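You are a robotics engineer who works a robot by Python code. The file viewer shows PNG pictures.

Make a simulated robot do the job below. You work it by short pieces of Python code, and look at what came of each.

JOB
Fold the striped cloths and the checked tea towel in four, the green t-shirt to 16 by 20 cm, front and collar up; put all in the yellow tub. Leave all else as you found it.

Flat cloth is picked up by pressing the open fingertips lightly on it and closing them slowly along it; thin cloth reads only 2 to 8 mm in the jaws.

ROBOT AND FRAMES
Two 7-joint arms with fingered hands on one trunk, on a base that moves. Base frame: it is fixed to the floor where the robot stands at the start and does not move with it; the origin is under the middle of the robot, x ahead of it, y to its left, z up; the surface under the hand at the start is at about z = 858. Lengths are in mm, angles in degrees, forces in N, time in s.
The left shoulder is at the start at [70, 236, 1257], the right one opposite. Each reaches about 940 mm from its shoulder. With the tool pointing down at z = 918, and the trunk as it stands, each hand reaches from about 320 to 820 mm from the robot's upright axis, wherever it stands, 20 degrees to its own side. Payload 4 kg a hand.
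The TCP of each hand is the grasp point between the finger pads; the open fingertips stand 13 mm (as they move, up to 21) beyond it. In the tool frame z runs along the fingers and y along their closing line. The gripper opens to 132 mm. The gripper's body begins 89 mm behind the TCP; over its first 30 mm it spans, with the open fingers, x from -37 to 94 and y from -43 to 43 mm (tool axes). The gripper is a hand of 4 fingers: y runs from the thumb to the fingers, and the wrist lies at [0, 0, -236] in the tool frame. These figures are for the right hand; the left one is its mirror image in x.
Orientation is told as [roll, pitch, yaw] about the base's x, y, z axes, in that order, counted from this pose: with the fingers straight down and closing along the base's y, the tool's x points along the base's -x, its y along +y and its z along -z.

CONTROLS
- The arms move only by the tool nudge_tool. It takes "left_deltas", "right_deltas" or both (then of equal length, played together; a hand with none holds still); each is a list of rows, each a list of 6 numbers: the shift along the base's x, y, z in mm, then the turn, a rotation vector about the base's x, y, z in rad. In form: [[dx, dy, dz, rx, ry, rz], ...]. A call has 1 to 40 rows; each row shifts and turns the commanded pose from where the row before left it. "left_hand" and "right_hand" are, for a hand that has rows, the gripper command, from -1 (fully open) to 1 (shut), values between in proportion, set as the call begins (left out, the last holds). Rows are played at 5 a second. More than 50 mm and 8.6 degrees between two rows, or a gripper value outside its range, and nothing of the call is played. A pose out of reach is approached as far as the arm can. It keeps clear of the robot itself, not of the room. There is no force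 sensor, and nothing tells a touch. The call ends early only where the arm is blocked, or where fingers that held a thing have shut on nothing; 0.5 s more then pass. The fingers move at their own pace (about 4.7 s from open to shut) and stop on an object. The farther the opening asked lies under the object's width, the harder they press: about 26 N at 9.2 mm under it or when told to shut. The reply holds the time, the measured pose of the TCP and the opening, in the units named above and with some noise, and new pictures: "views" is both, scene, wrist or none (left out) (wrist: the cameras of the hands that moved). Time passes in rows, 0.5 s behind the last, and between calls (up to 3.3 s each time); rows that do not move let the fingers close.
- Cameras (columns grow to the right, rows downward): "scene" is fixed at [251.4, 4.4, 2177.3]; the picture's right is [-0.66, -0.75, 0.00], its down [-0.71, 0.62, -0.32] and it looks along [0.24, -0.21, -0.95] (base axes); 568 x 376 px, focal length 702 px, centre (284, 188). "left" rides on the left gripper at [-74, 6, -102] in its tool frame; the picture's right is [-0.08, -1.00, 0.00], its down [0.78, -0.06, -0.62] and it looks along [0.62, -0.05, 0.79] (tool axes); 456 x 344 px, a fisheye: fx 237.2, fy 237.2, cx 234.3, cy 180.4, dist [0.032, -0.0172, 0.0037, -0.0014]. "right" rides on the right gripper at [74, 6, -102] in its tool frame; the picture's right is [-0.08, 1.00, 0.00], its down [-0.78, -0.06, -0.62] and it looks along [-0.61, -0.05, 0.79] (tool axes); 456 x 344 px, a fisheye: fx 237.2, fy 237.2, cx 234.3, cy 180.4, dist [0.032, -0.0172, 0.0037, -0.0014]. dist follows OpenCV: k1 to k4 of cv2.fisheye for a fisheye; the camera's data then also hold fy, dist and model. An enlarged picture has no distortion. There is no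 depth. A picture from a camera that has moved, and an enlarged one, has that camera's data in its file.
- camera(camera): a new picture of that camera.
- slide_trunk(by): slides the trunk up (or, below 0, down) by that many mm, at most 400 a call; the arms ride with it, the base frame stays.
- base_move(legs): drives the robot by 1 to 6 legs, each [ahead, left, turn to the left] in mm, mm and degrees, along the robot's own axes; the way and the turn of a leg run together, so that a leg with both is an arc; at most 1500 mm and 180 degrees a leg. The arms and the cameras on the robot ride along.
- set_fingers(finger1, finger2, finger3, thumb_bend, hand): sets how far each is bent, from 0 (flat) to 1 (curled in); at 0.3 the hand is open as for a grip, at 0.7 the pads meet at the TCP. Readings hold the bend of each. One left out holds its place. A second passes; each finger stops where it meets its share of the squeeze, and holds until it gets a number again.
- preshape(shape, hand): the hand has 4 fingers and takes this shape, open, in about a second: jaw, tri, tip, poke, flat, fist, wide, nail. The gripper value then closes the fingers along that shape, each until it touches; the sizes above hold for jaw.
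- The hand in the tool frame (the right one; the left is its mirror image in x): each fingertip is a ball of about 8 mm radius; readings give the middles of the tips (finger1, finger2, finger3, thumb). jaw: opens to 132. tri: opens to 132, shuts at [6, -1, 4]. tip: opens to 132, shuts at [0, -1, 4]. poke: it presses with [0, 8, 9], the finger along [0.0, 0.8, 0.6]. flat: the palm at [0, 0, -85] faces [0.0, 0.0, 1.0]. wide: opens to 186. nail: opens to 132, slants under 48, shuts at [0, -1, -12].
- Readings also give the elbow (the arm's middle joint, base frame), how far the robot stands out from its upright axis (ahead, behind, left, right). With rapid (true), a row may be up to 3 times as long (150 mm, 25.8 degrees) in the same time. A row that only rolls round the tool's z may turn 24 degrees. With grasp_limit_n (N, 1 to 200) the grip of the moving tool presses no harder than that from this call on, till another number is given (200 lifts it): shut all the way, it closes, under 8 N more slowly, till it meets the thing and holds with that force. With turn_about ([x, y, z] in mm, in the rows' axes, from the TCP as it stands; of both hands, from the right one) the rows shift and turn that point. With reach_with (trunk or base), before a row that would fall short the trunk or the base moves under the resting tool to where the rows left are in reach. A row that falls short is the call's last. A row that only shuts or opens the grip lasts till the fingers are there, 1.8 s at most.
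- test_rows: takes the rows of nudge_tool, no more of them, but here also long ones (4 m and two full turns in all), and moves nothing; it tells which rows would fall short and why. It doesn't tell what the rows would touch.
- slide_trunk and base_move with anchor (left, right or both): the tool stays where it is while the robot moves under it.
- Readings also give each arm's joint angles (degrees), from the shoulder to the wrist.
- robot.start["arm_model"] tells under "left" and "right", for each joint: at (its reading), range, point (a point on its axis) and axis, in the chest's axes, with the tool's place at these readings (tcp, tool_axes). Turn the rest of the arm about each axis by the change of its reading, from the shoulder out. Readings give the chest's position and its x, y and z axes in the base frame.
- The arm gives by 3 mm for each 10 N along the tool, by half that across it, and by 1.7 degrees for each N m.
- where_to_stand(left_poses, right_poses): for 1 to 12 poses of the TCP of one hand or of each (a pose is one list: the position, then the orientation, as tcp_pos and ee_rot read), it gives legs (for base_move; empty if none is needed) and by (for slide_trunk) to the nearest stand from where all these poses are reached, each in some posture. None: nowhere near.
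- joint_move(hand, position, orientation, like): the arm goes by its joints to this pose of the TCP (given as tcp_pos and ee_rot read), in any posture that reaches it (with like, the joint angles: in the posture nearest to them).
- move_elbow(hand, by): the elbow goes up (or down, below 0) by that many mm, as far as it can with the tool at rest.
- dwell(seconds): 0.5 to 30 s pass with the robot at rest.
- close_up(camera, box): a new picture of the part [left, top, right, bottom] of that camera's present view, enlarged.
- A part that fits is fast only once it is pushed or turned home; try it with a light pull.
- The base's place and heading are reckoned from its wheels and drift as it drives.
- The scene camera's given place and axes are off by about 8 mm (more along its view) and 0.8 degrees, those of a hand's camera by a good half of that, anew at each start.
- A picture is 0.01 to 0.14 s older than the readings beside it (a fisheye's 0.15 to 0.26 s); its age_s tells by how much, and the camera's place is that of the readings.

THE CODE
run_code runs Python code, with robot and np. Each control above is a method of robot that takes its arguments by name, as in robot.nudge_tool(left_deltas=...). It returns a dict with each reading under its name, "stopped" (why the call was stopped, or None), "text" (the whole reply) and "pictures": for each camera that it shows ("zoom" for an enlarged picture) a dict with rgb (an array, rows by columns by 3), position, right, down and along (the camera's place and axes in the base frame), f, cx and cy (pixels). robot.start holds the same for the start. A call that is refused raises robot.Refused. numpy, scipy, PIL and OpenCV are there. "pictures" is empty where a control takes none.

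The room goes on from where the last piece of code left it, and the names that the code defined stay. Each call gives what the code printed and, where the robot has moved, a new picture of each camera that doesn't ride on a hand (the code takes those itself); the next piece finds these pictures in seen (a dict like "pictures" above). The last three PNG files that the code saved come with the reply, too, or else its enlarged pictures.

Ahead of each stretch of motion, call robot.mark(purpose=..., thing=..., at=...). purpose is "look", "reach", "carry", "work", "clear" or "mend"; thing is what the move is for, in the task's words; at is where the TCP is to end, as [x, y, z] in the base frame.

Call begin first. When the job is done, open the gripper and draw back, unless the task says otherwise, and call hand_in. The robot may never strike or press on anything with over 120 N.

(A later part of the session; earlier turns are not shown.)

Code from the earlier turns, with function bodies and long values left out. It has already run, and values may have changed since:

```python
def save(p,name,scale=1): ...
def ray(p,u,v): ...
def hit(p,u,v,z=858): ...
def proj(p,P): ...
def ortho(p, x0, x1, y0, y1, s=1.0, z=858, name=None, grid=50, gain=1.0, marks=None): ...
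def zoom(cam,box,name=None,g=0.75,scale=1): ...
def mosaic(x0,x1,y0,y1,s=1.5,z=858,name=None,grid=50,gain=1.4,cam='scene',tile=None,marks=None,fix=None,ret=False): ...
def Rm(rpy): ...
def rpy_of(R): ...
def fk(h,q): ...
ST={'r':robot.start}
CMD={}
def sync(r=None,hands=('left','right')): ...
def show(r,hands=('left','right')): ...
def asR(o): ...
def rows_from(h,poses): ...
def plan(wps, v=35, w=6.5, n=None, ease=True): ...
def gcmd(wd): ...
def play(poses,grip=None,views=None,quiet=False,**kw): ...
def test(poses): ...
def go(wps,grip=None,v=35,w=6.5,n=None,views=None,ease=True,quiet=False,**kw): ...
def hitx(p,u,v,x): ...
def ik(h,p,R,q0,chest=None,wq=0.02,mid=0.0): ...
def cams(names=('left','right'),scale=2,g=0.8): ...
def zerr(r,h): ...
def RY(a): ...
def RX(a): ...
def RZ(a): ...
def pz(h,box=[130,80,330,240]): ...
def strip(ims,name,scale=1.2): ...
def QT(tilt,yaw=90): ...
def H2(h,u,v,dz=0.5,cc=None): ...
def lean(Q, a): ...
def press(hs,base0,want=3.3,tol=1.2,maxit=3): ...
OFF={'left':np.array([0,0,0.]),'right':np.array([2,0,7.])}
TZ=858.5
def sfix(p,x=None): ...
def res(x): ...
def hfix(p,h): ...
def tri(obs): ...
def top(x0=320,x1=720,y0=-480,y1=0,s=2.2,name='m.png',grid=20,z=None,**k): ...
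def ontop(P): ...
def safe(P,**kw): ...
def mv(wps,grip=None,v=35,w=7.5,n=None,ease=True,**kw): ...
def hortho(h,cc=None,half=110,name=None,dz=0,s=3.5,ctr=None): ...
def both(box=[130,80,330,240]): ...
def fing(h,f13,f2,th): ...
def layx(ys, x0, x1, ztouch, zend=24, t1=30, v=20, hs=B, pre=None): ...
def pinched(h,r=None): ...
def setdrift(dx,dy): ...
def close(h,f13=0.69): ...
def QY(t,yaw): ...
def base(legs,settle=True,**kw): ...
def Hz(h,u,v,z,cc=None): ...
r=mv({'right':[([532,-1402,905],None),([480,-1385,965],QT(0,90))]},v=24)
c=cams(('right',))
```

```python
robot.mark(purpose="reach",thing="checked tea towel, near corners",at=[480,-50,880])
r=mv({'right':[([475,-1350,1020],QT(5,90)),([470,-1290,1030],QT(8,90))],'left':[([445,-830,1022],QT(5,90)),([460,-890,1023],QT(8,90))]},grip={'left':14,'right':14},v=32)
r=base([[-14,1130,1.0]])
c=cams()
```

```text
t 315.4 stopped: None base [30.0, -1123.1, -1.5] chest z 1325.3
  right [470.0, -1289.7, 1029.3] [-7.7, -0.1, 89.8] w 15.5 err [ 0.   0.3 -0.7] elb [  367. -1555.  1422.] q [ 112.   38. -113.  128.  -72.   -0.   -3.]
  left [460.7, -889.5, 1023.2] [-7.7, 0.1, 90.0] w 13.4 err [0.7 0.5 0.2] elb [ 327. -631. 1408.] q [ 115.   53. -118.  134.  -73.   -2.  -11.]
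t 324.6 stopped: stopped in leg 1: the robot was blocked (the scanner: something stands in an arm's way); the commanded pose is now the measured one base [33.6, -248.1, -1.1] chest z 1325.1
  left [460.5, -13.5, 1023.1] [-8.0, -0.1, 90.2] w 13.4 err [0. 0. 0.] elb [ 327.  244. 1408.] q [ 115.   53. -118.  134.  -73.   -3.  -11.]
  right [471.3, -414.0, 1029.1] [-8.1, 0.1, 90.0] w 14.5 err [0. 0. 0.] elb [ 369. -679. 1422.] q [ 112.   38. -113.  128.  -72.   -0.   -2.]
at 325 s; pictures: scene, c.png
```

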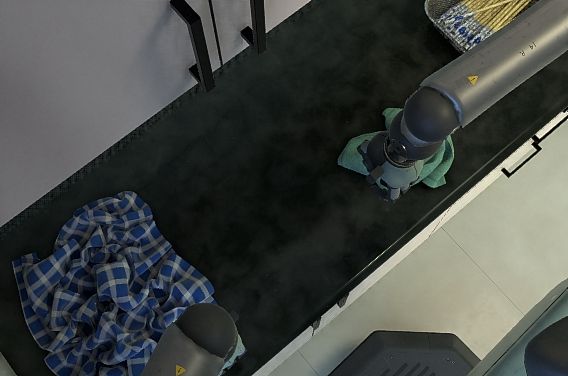

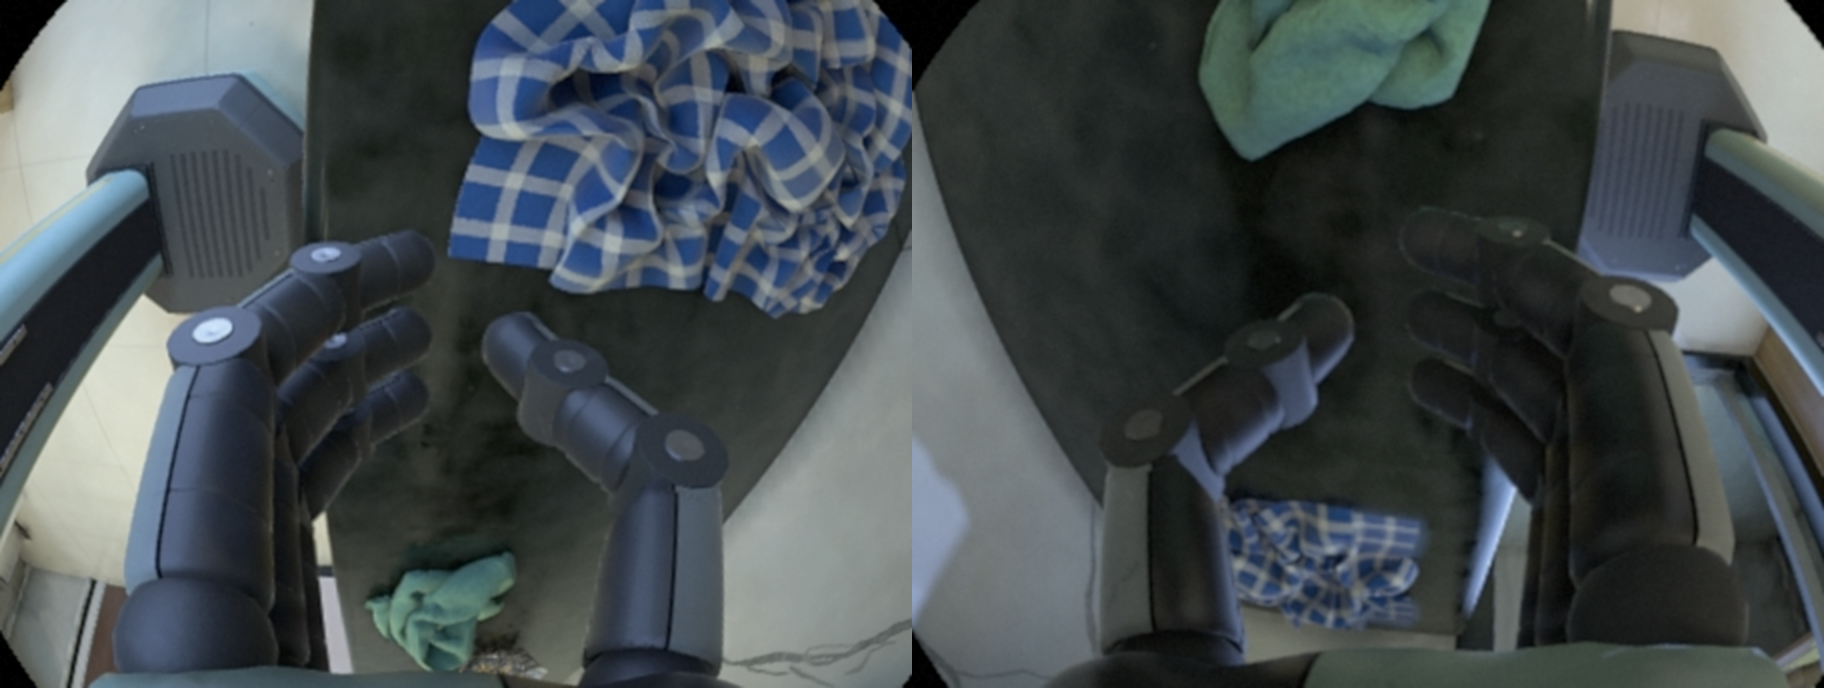

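```python
print(r['text'])
z=zoom('scene',[0,200,200,376],'z.png',scale=2)
p=robot.camera(camera='scene')['pictures']['scene']; q=sfix(p)
for uv in [(0,343),(12,360),(24,375),(0,232),(0,375)]:
    print(uv,[np.round(hit(q,uv[0],uv[1],z)) for z in (858,0,1400)])
```

```text
time: 324.6
left_tcp_pos: [460.5, -13.5, 1023.1]
left_ee_rot: [-8.0, -0.1, 90.2]
left_width: 13.4
left_shape: jaw
left_bend: [0.66, 0.66, 0.66, 0.66]
left_fingertips: [[-23.5, 14.8, 6.1], [0.0, 14.7, 4.6], [23.1, 14.9, 5.4], [-0.2, -16.1, 3.3]]
left_joint angles: [114.6, 53.2, -117.7, 133.8, -73.2, -2.8, -10.9]
left_elbow: [326.9, 244.0, 1407.9]
right_tcp_pos: [471.3, -414.0, 1029.1]
right_ee_rot: [-8.1, 0.1, 90.0]
right_width: 14.5
right_shape: jaw
right_bend: [0.66, 0.66, 0.66, 0.65]
right_fingertips: [[23.7, 15.6, 5.2], [-0.3, 15.4, 5.7], [-22.9, 14.8, 4.6], [-0.1, -15.8, 2.9]]
right_joint angles: [111.7, 37.6, -112.8, 128.4, -72.0, -0.5, -2.5]
right_elbow: [368.9, -679.0, 1421.9]
trunk travel left (down, up): [-805.0, 135.0]
robot x, y, heading: [33.6, -248.1, -1.1]
stands out: [500.0, 290.0, 580.0, 500.0]
chest position: [35.3, -247.3, 1325.1]
chest axes: [[0.9998, -0.02, -0.0032], [0.02, 0.9998, -0.0004], [0.0032, 0.0003, 1.0]]
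stopped in leg 1: the robot was blocked (the scanner: something stands in an arm's way); the commanded pose is now the measured one
(0, 343) [array([710., 309., 858.]), array([1010.,  504.,    0.]), array([ 521.,  185., 1400.])]
(12, 360) [array([670., 309., 858.]), array([943., 505.,   0.]), array([ 498.,  186., 1400.])]
(24, 375) [array([633., 308., 858.]), array([883., 502.,   0.]), array([ 476.,  185., 1400.])]
(0, 232) [array([888., 190., 858.]), array([1303.,  308.,    0.]), array([ 626.,  115., 1400.])]
(0, 375) [array([662., 341., 858.]), array([930., 557.,   0.]), array([ 493.,  204., 1400.])]
at 325 s; pictures: z.png
```

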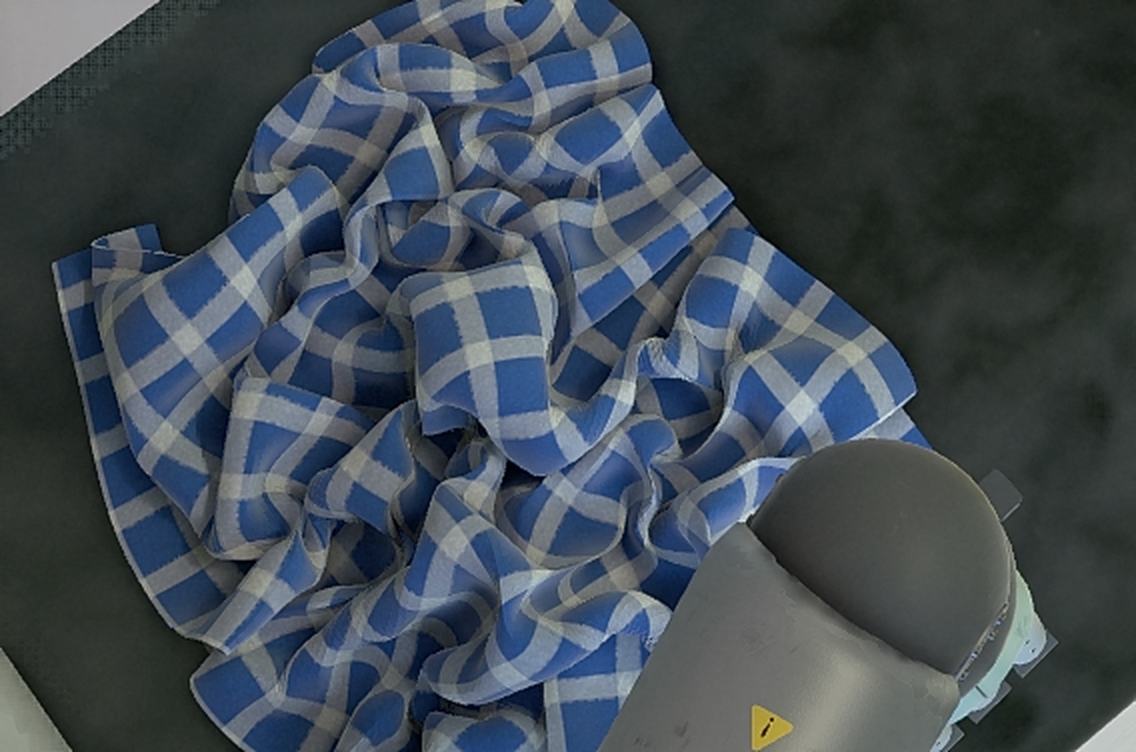

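```python
z=zoom('right',[140,170,340,344],'z.png',scale=2.2,g=0.6)
for uv in [(1465,632),(1400,632),(1300,630),(1500,560),(1480,600)]:
    print(uv,Hz('right',*uv,858.5),Hz('right',*uv,0))
```

```text
(1465, 632) [414.6 255.6 865.5] [ 296.4 2672.5    7. ]
(1400, 632) [517.6 277.1 865.5] [ 734.3 2764.     7. ]
(1300, 630) [698.7 335.9 865.5] [1504.1 3014.2    7. ]
(1500, 560) [390.7   5.3 865.5] [ 194.7 1608.3    7. ]
(1480, 600) [403.3 122.8 865.5] [ 248.2 2108.3    7. ]
at 325 s; pictures: z.png
```

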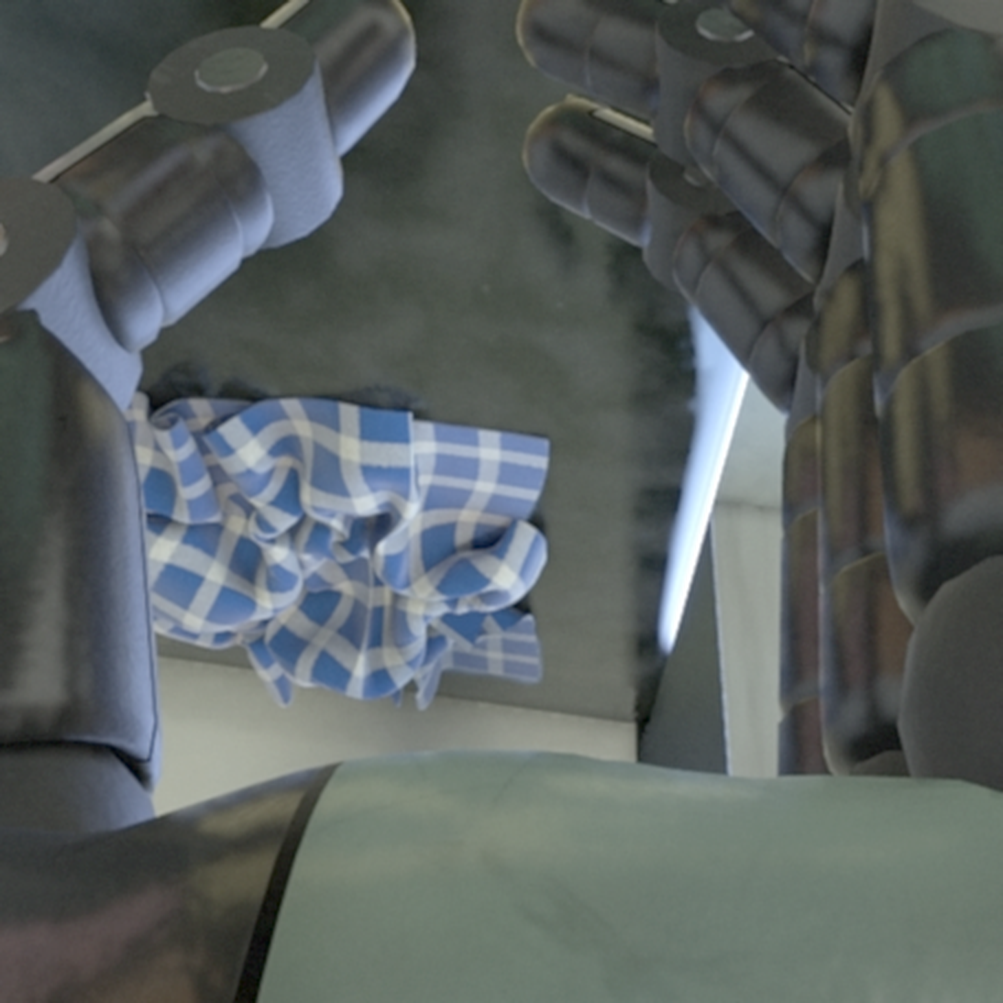

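```python
z=zoom('left',[215,70,335,170],'z.png',scale=2,g=0.7)
z=zoom('left',[330,60,456,170],'z2.png',scale=2,g=0.7)
print('A',H2('left',448,256))
zz=zoom('right',[140,170,340,344])
s=1003/zz['rgb'].shape[1]
for uv in [(548,437),(541,680),(530,615),(637,720),(158,657),(725,770),(712,517)]:
    print(uv,np.round(hit(zz,uv[0]/s,uv[1]/s,866)),np.round(ray(zz,uv[0]/s,uv[1]/s),3))
print(zz['position'])
```

```text
A [474.6 -65.8 859. ]
(548, 437) [481. -73. 866.] [ 0.062  0.842 -0.536]
(541, 680) [494. 221. 866.] [ 0.057  0.936 -0.348]
(530, 615) [498. 124. 866.] [ 0.07   0.916 -0.395]
(637, 720) [427. 270. 866.] [-0.03   0.944 -0.328]
(158, 657) [789. 266. 866.] [ 0.39   0.869 -0.304]
(725, 770) [360. 345. 866.] [-0.103  0.948 -0.3  ]
(712, 517) [398. -13. 866.] [-0.097  0.87  -0.483]
[ 451.  -487.7 1129.5]
at 325 s; pictures: z.png, z2.png
```

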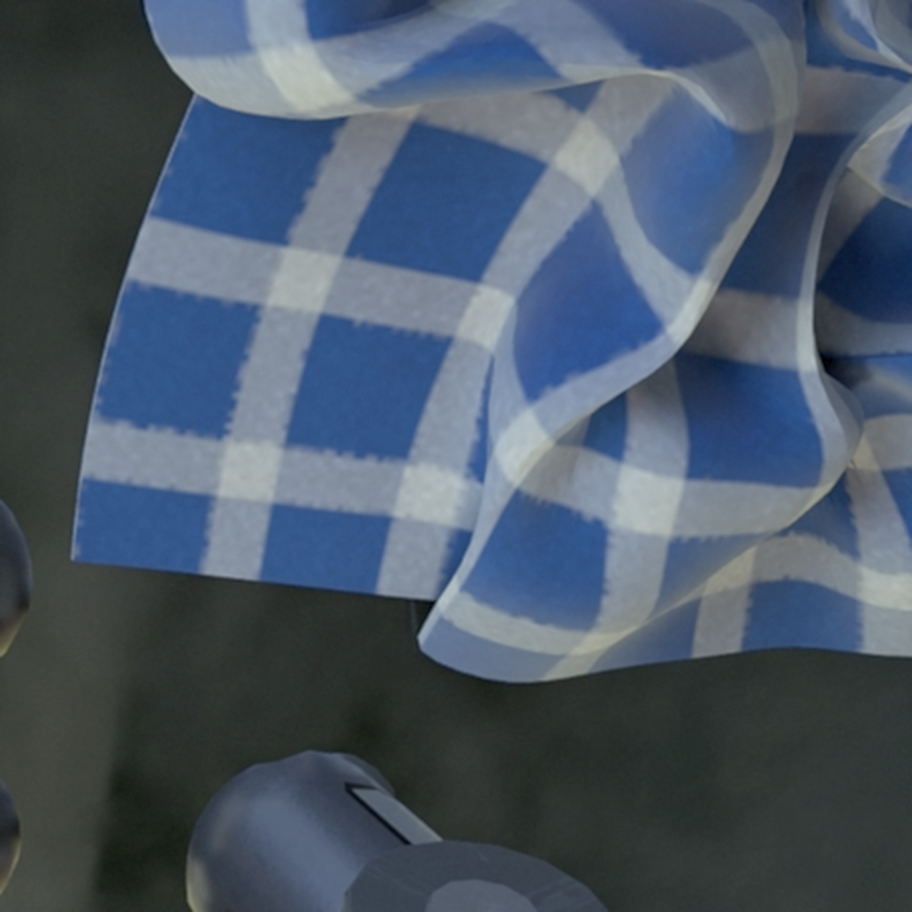

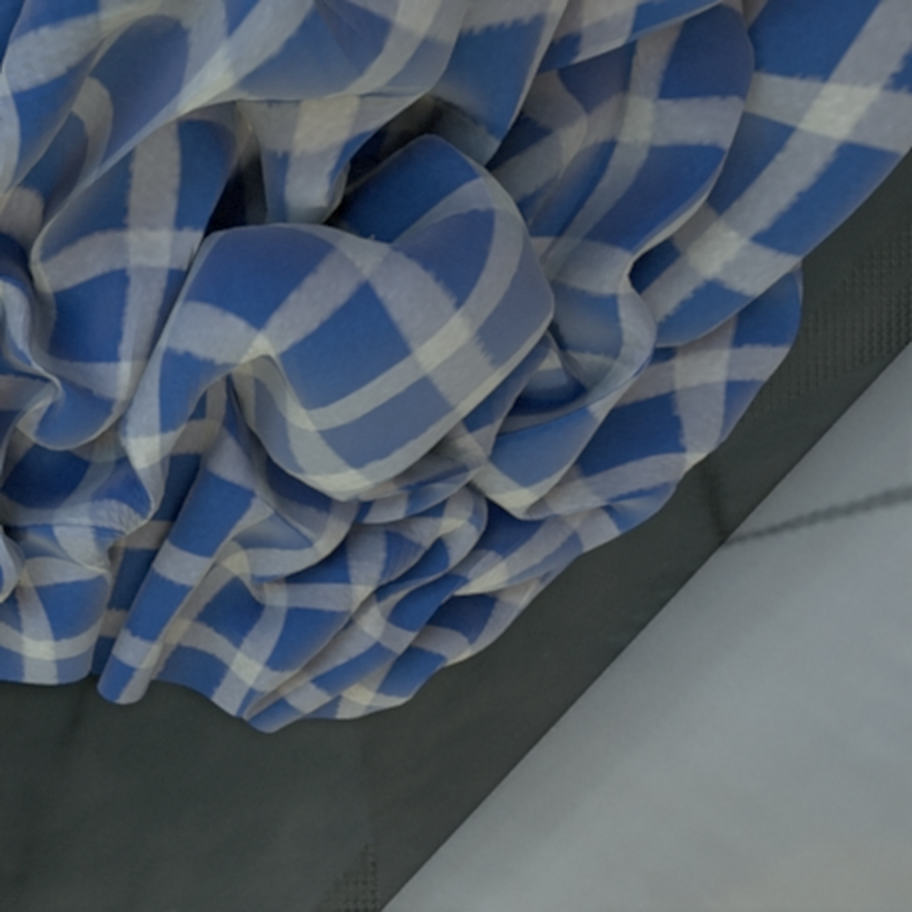

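```python
setdrift(20,-29)
def sim(P,step=2,chest=None):
    for h in P:
        q=ST['r'][h+'_joint angles']; out=[]
        for i,(p,R) in enumerate(P[h]):
            q,e,el=ik(h,p,R,q,chest=chest)
            if i%step==step-1 or i==len(P[h])-1: print(h,np.round(p),np.round(q),round(e,1),'elb',np.round(el))
Q=QT(14)
P=plan({'right':[([480,-250,990],Q),([502,-60,930],Q)],'left':[([560,-10,1030],Q),([700,60,1020],QT(20))]},v=35)
test(P); sim(P)
P2=plan({'right':[([480,-250,990],Q),([502,-46,920],Q),([502,-46,880],Q),([430,-370,880],Q)]},v=35)
sim(P2,3)
```

```text
every row is in reach
right [ 473. -375. 1021.] [ 110.   32. -112.  127.  -71.   -3.    3.] 0.0 elb [ 397. -640. 1420.]
right [ 476. -312. 1006.] [ 107.   21. -111.  123.  -71.   -6.   10.] 0.0 elb [ 426. -575. 1413.]
right [ 480. -250.  990.] [ 104.    9. -110.  116.  -71.   -9.   15.] 0.0 elb [ 441. -508. 1401.]
right [ 485. -189.  973.] [ 101.   -1. -110.  105.  -71.   -8.   15.] 0.0 elb [ 444. -447. 1384.]
right [ 492. -128.  953.] [  99.  -11. -111.   92.  -70.   -6.   13.] 0.0 elb [ 435. -388. 1365.]
right [500. -72. 934.] [  96.  -20. -113.   77.  -69.   -3.    9.] 0.0 elb [ 417. -333. 1345.]
right [502. -60. 930.] [  95.  -23. -114.   74.  -68.   -2.    8.] 0.0 elb [ 411. -321. 1340.]
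left [ 483.  -13. 1026.] [ 114.   50. -117.  129.  -72.   -3.  -14.] 0.0 elb [ 331.  239. 1410.]
left [ 520.  -12. 1029.] [ 113.   49. -117.  123.  -70.   -4.  -18.] 0.0 elb [ 338.  232. 1411.]
left [ 560.  -10. 1030.] [ 112.   47. -117.  117.  -68.   -4.  -22.] 0.0 elb [ 346.  224. 1410.]
left [6.020e+02 1.000e+00 1.029e+03] [ 111.   45. -118.  109.  -66.   -4.  -28.] 0.0 elb [ 353.  218. 1406.]
left [ 647.   24. 1026.] [ 110.   45. -119.  100.  -62.   -3.  -36.] 0.0 elb [ 357.  215. 1401.]
left [ 690.   53. 1021.] [ 108.   44. -120.   91.  -59.   -1.  -43.] 0.0 elb [ 363.  210. 1394.]
left [ 700.   60. 1020.] [ 108.   43. -121.   88.  -58.   -1.  -45.] 0.0 elb [ 365.  208. 1392.]
right [ 474. -349. 1015.] [ 108.   27. -112.  126.  -71.   -4.    6.] 0.0 elb [ 411. -614. 1418.]
right [ 479. -262.  993.] [ 105.   12. -111.  117.  -71.   -8.   14.] 0.0 elb [ 439. -521. 1403.]
right [ 488. -161.  971.] [ 101.   -5. -110.  100.  -71.   -6.   14.] 0.0 elb [ 441. -421. 1381.]
right [500. -66. 944.] [  97.  -21. -112.   77.  -69.   -2.    9.] 0.0 elb [ 414. -329. 1351.]
right [502. -46. 880.] [  78.  -23. -104.   61.  -75.  -19.   -5.] 0.0 elb [ 402. -317. 1257.]
right [497. -70. 880.] [  79.  -18. -104.   69.  -76.  -20.   -2.] 0.0 elb [ 414. -342. 1256.]
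right [ 481. -142.  880.] [  79.   -6. -104.   88.  -78.  -24.    4.] 0.0 elb [ 436. -413. 1255.]
right [ 455. -257.  880.] [  80.   12. -106.  110.  -78.  -29.    8.] 0.0 elb [ 441. -523. 1258.]
right [ 430. -370.  880.] [  81.   32. -109.  125.  -75.  -34.    2.] 0.0 elb [ 407. -638. 1266.]
at 325 s; pictures: scene
```

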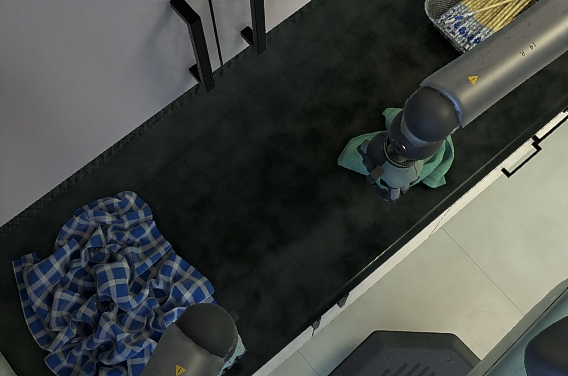

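```python
robot.mark(purpose="reach",thing="checked tea towel, near right corner",at=[502,-46,874])
r=base([[0,-110,0]])
P=plan({'left':[([490,-62,965],QT(13)),([500,-48,920],QT(14))],'right':[([470,-570,1030],QT(8)),([470,-600,1030],QT(8))]},v=28)
sim({'left':P['left']})
r=safe(P)
c=cams()
hortho('left',half=110,s=4)
```

```text
t 326.4 stopped: None base [32.2, -356.2, -1.3] chest z 1325.3
  left [458.5, -125.2, 1023.3] [-8.0, -0.2, 90.0] w 13.4 err [0. 0. 0.] elb [ 325.  133. 1408.] q [ 115.   53. -118.  134.  -73.   -3.  -11.]
  right [468.4, -525.5, 1028.9] [-8.1, 0.0, 89.9] w 14.5 err [0. 0. 0.] elb [ 366. -789. 1422.] q [ 112.   38. -113.  128.  -72.   -0.   -2.]
left [ 471.  -98. 1007.] [ 112.   55. -120.  130.  -71.   -7.  -18.] 0.0 elb [ 309.  149. 1395.]
left [488. -66. 972.] [ 109.   60. -123.  126.  -65.  -13.  -27.] 0.0 elb [ 291.  167. 1372.]
left [498. -50. 930.] [ 103.   61. -125.  122.  -59.  -18.  -34.] 0.0 elb [ 290.  170. 1352.]
left [500. -48. 920.] [ 102.   61. -126.  121.  -57.  -19.  -35.] 0.0 elb [ 291.  170. 1347.]
t 328.9 stopped: None base [32.2, -355.8, -1.2] chest z 1324.8
  left [499.9, -48.6, 920.0] [-13.9, 0.2, 90.0] w 13.4 err [-0.1 -0.6  0. ] elb [ 285.  175. 1337.] q [  99.   64. -122.  122.  -59.  -20.  -36.]
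  right [469.7, -599.3, 1030.3] [-8.0, 0.0, 89.9] w 14.5 err [-0.3  0.7  0.3] elb [ 313. -852. 1408.] q [ 113.   51. -115.  130.  -74.   -1.  -15.]
at 329 s; pictures: scene, c.png, o_left.png
```

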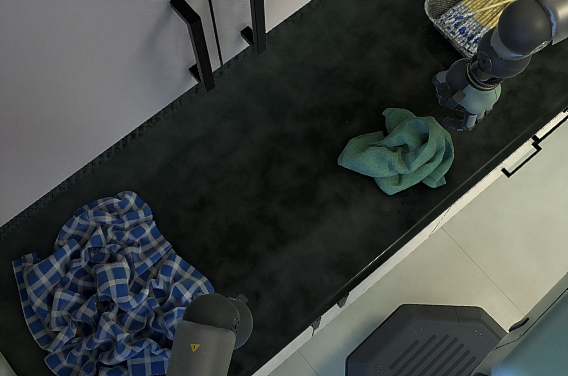

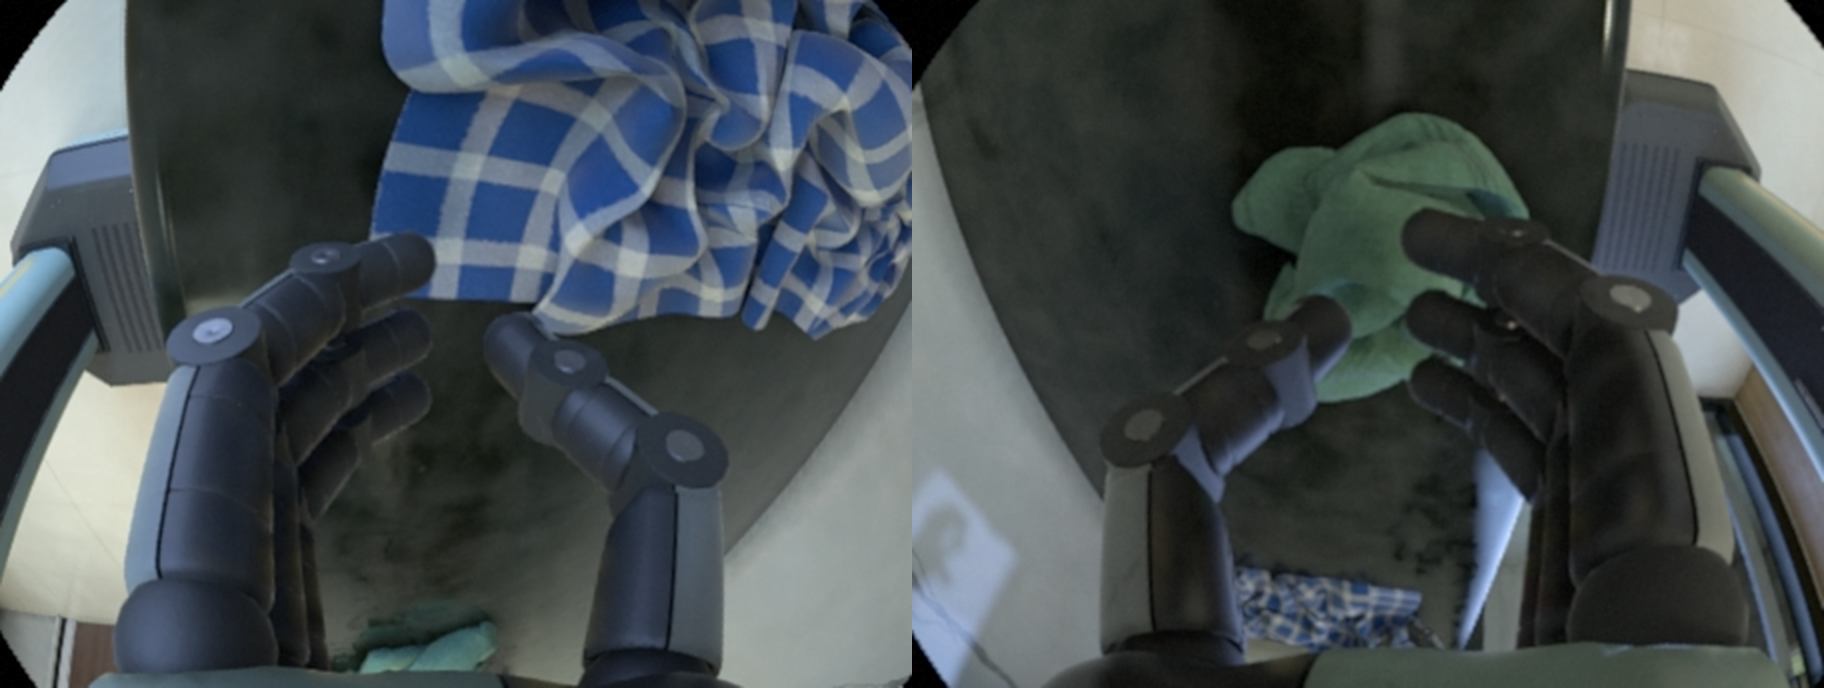

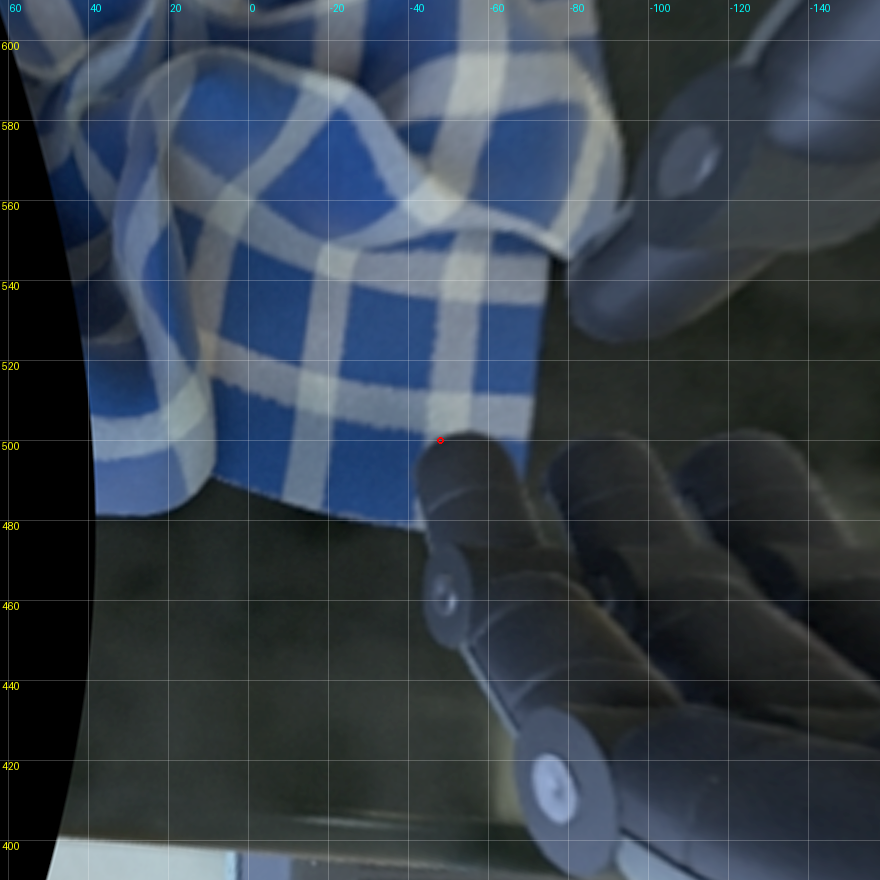

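```python
r=mv({'left':[([505,-52,893],None),([505,-52,871.8],None)]},v=20)
press(['left'],{'left':0.0},want=3.3,tol=1.0)
robot.mark(purpose="work",thing="checked tea towel: spread it",at=[445,-370,874])
z=CMD['left'][0][2]
r=mv({'left':[([478,-120,z],None),([455,-220,z],None)]},v=24)
c=cams(('left',))
```

```text
t 330.2 stopped: None base [32.2, -355.8, -1.2] chest z 1325.2
  left [503.5, -52.5, 874.9] [-13.9, 0.2, 90.1] w 13.4 err [-1.5 -0.5  3.1] elb [ 301.  165. 1317.] q [  92.   61. -123.  117.  -53.  -23.  -39.]
t 332.5 stopped: None base [32.2, -355.8, -1.2] chest z 1326.1
  left [455.1, -220.8, 876.2] [-14.0, -0.2, 90.0] w 14.1 err [ 0.1 -0.8  4.4] elb [ 413.   36. 1301.] q [  88.   33. -118.  123.  -66.  -31.   -2.]
at 333 s; pictures: scene, c.png
```

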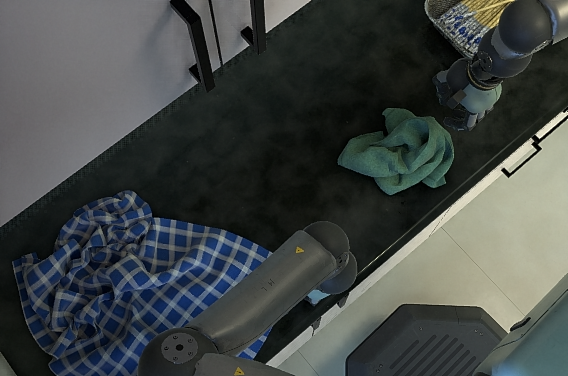

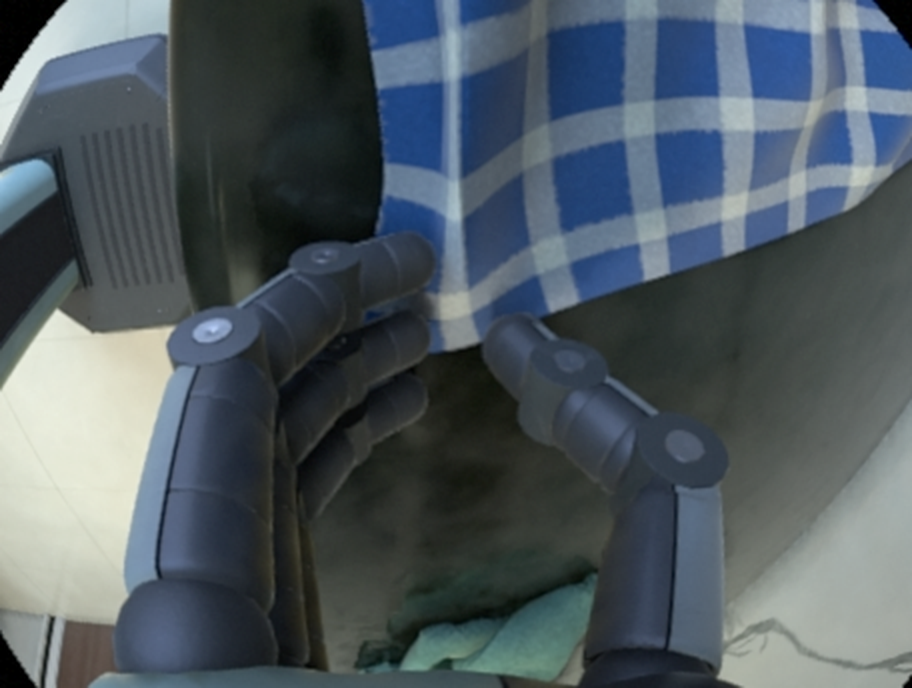

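```python
z=872.5
r=mv({'left':[([450,-290,z],None),([448,-372,z],None)],'right':[([470,-630,1030],None),([470,-660,1030],None)]},v=24)
c=cams()
top(350,890,-420,310,1.9,'m.png',grid=50)
```

```text
t 335.8 stopped: None base [32.2, -355.8, -1.2] chest z 1325.6
  left [447.3, -373.4, 876.8] [-13.8, -0.2, 90.0] w 13.7 err [-0.7 -1.4  4.3] elb [ 452. -129. 1301.] q [  88.    5. -115.  109.  -70.  -24.   15.]
  right [469.4, -659.9, 1030.7] [-8.0, -0.2, 89.9] w 14.5 err [-0.6  0.1  0.7] elb [ 267. -888. 1397.] q [ 116.   61. -118.  128.  -75.   -1.  -26.]
at 336 s; pictures: scene, c.png, m.png
```

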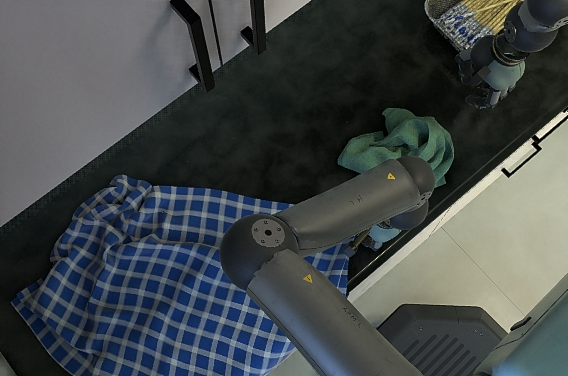

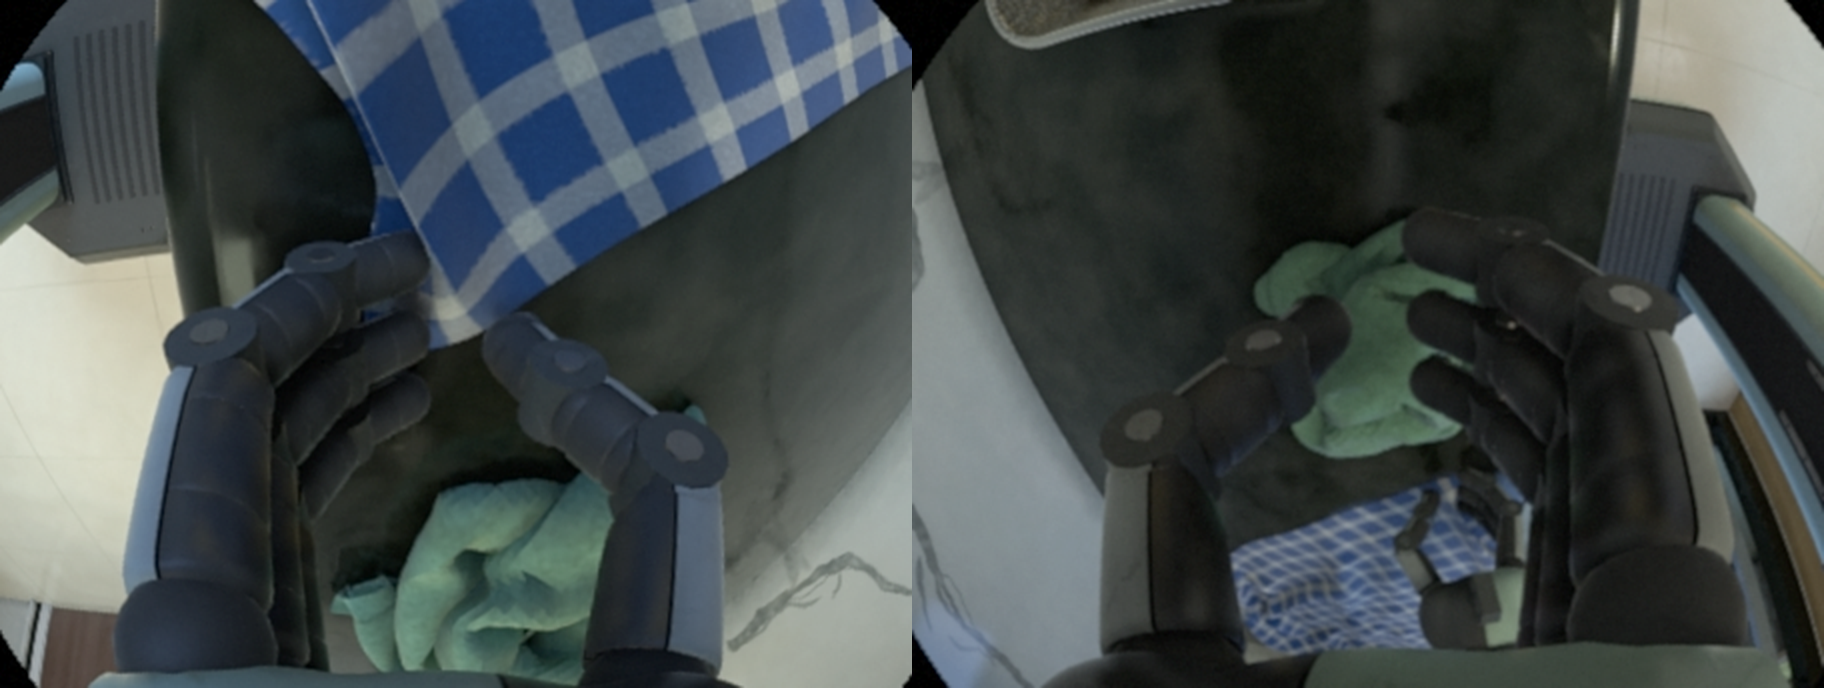

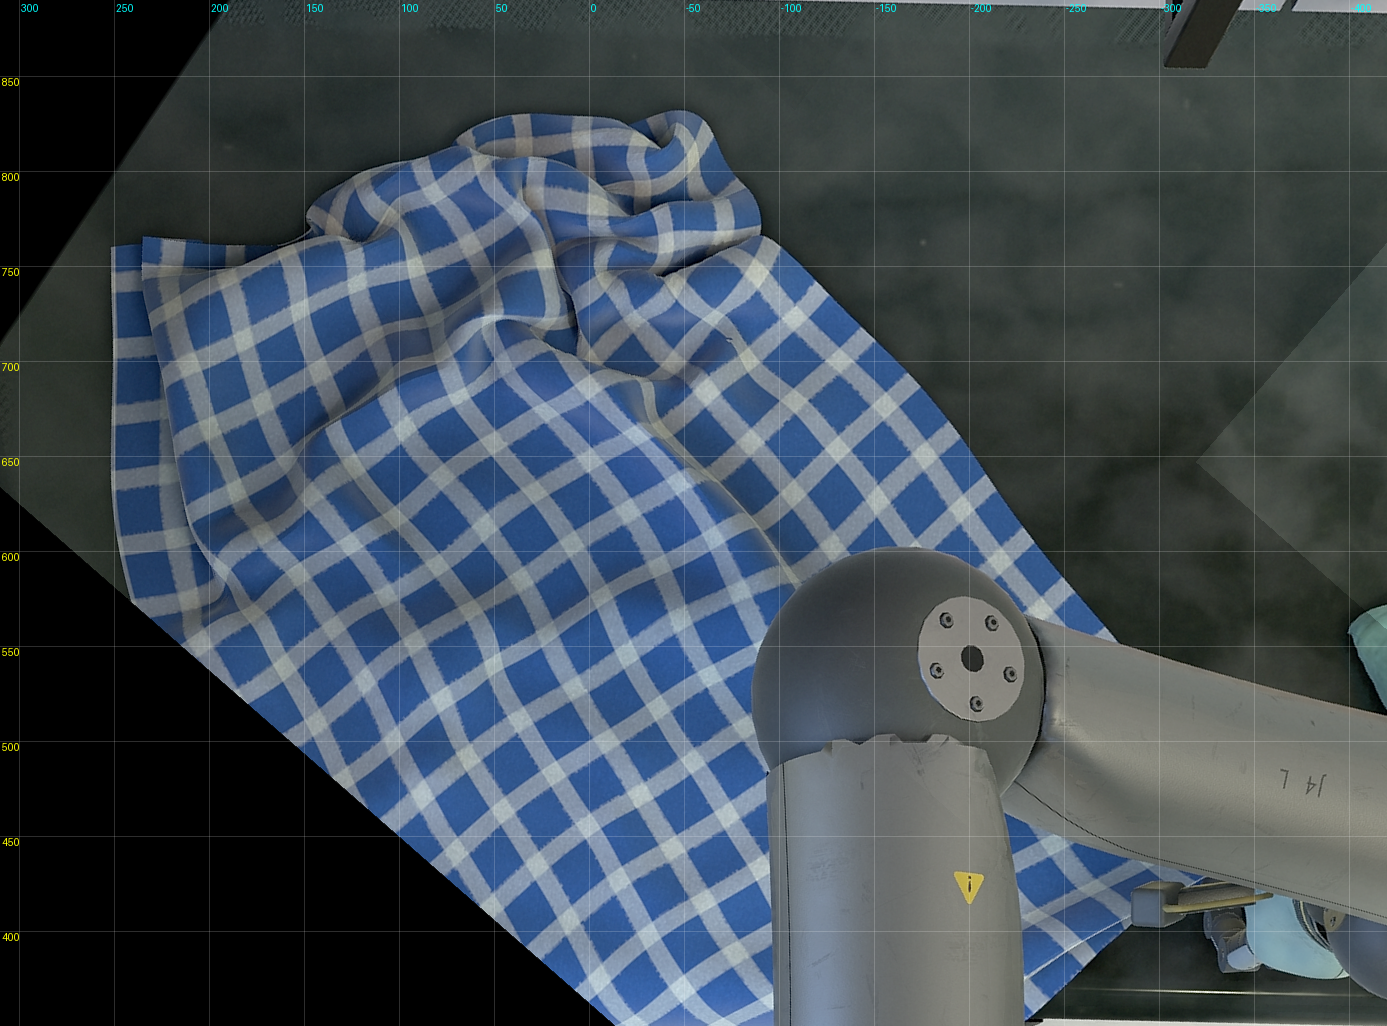

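```python
z=zoom('scene',[180,250,380,376],'z.png',scale=2,g=0.7)
z=zoom('right',[140,220,330,344],'z2.png',scale=2.2,g=0.6)
top(520,850,-300,280,2.8,'m.png',grid=0)
```

```text
at 336 s; pictures: z.png, z2.png, m.png
```

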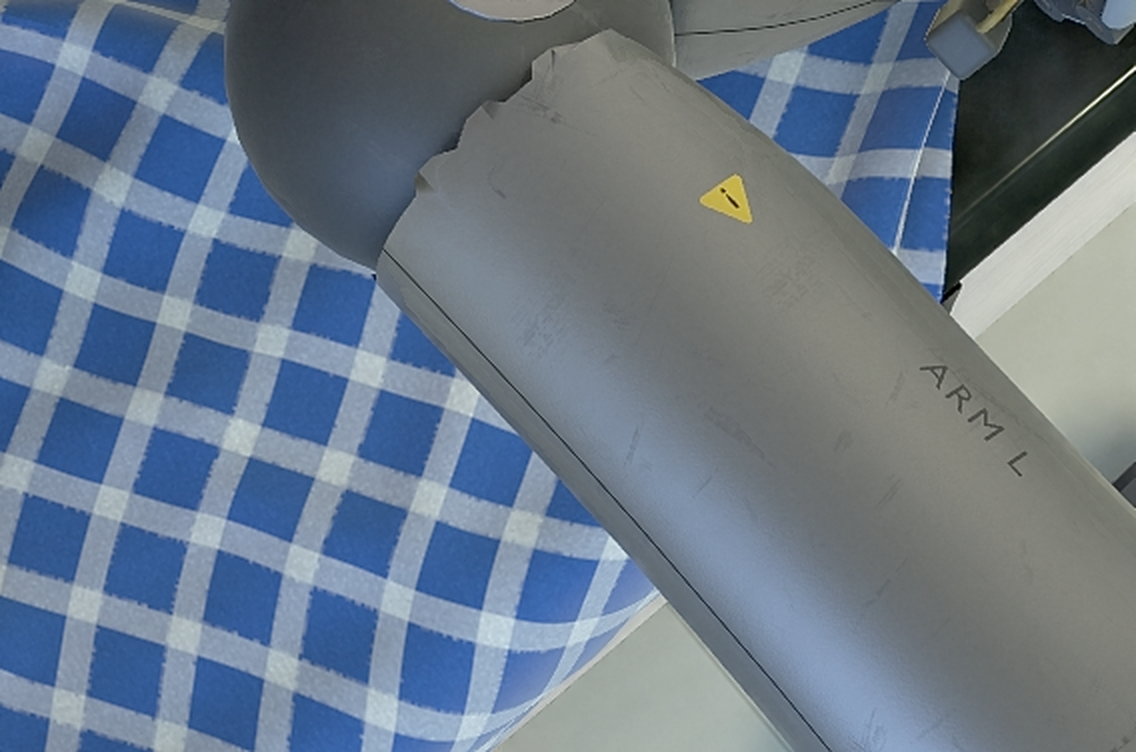

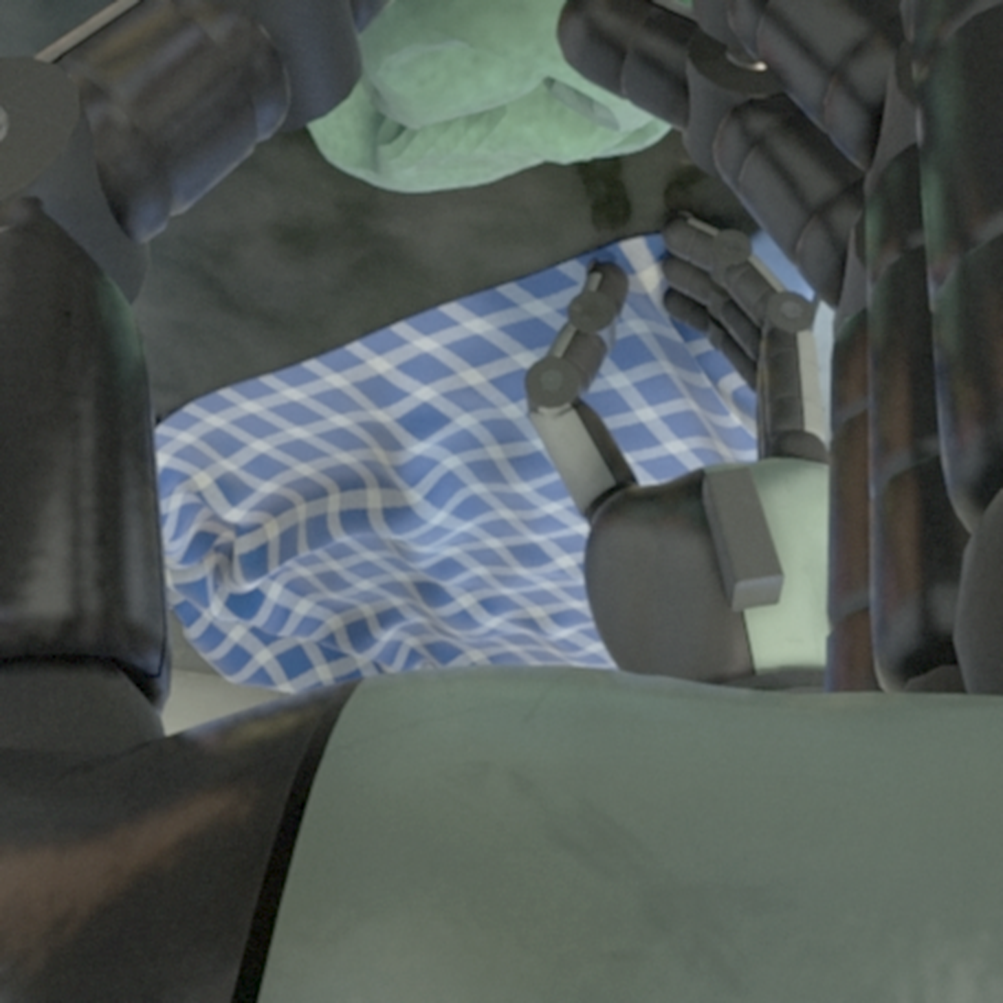

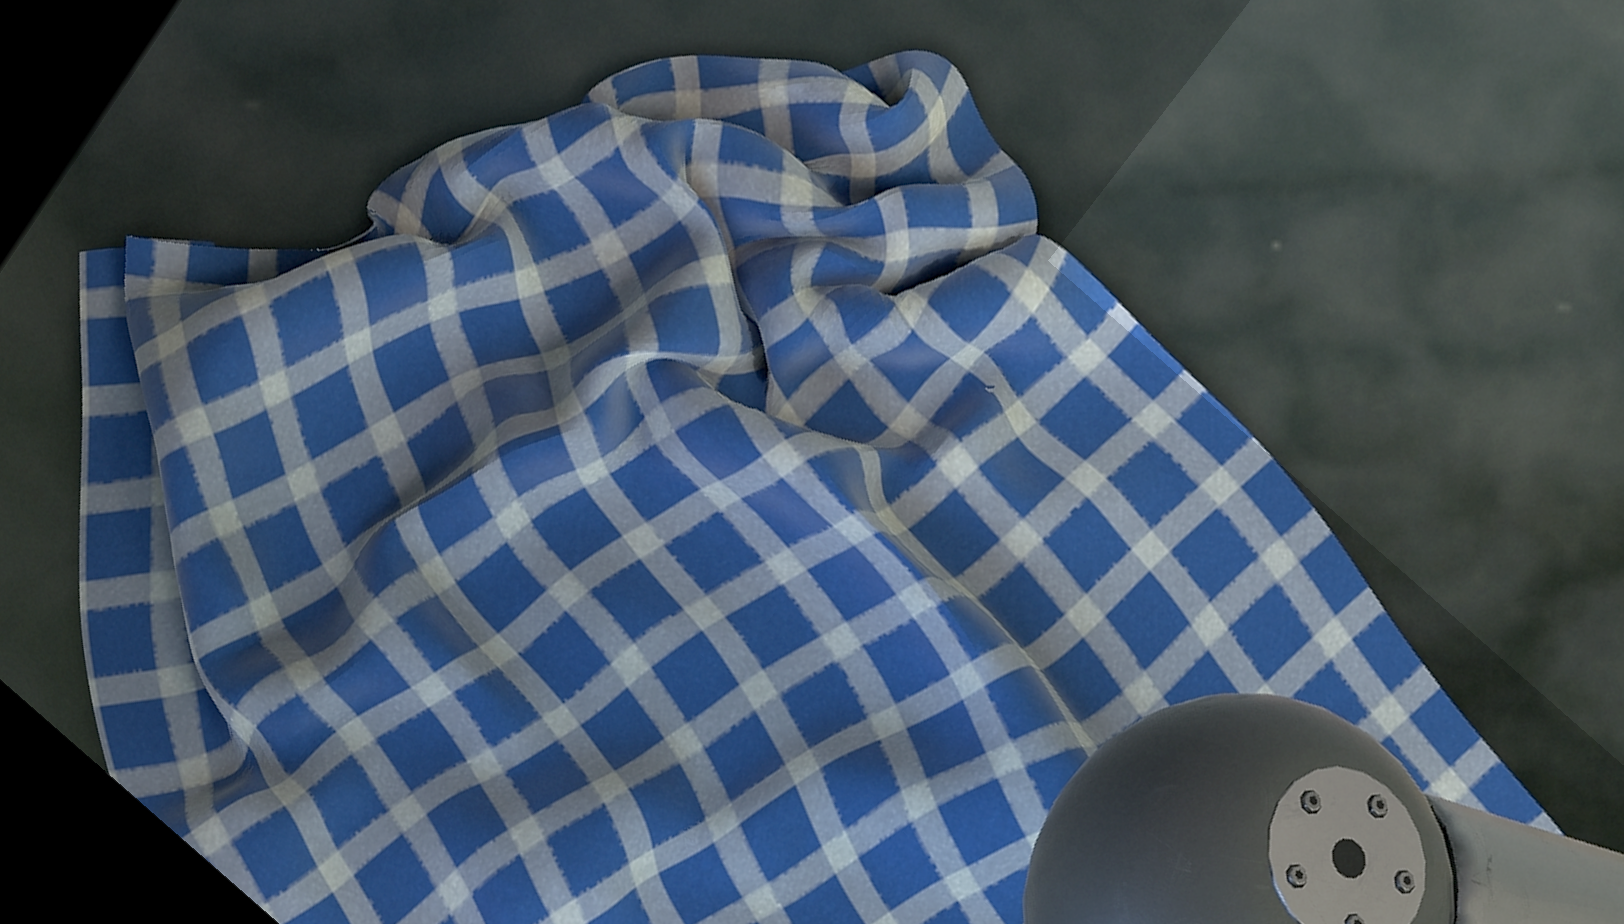

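```python
for uv in [(458,338),(563,277),(652,217),(733,168),(797,134),(851,100),(888,77)]:
    print(uv,H2('left',*uv)-OFF['left'])
ortho(hfix(c['left'],'left'),360,700,-400,-180,3.5,z=TZ+1,name='o1.png',grid=20,gain=1.2)
ortho(hfix(c['right'],'right'),360,860,-400,100,2.2,z=TZ+1,name='o2.png',grid=20,gain=1.4)
```

```text
(458, 338) [ 428.7 -354.3  859. ]
(563, 277) [ 460.1 -334.5  859. ]
(652, 217) [ 486.9 -313.9  859. ]
(733, 168) [ 514.8 -294.5  859. ]
(797, 134) [ 542.  -277.6  859. ]
(851, 100) [ 569.6 -257.5  859. ]
(888, 77) [ 593.1 -240.4  859. ]
at 336 s; pictures: o1.png, o2.png
```

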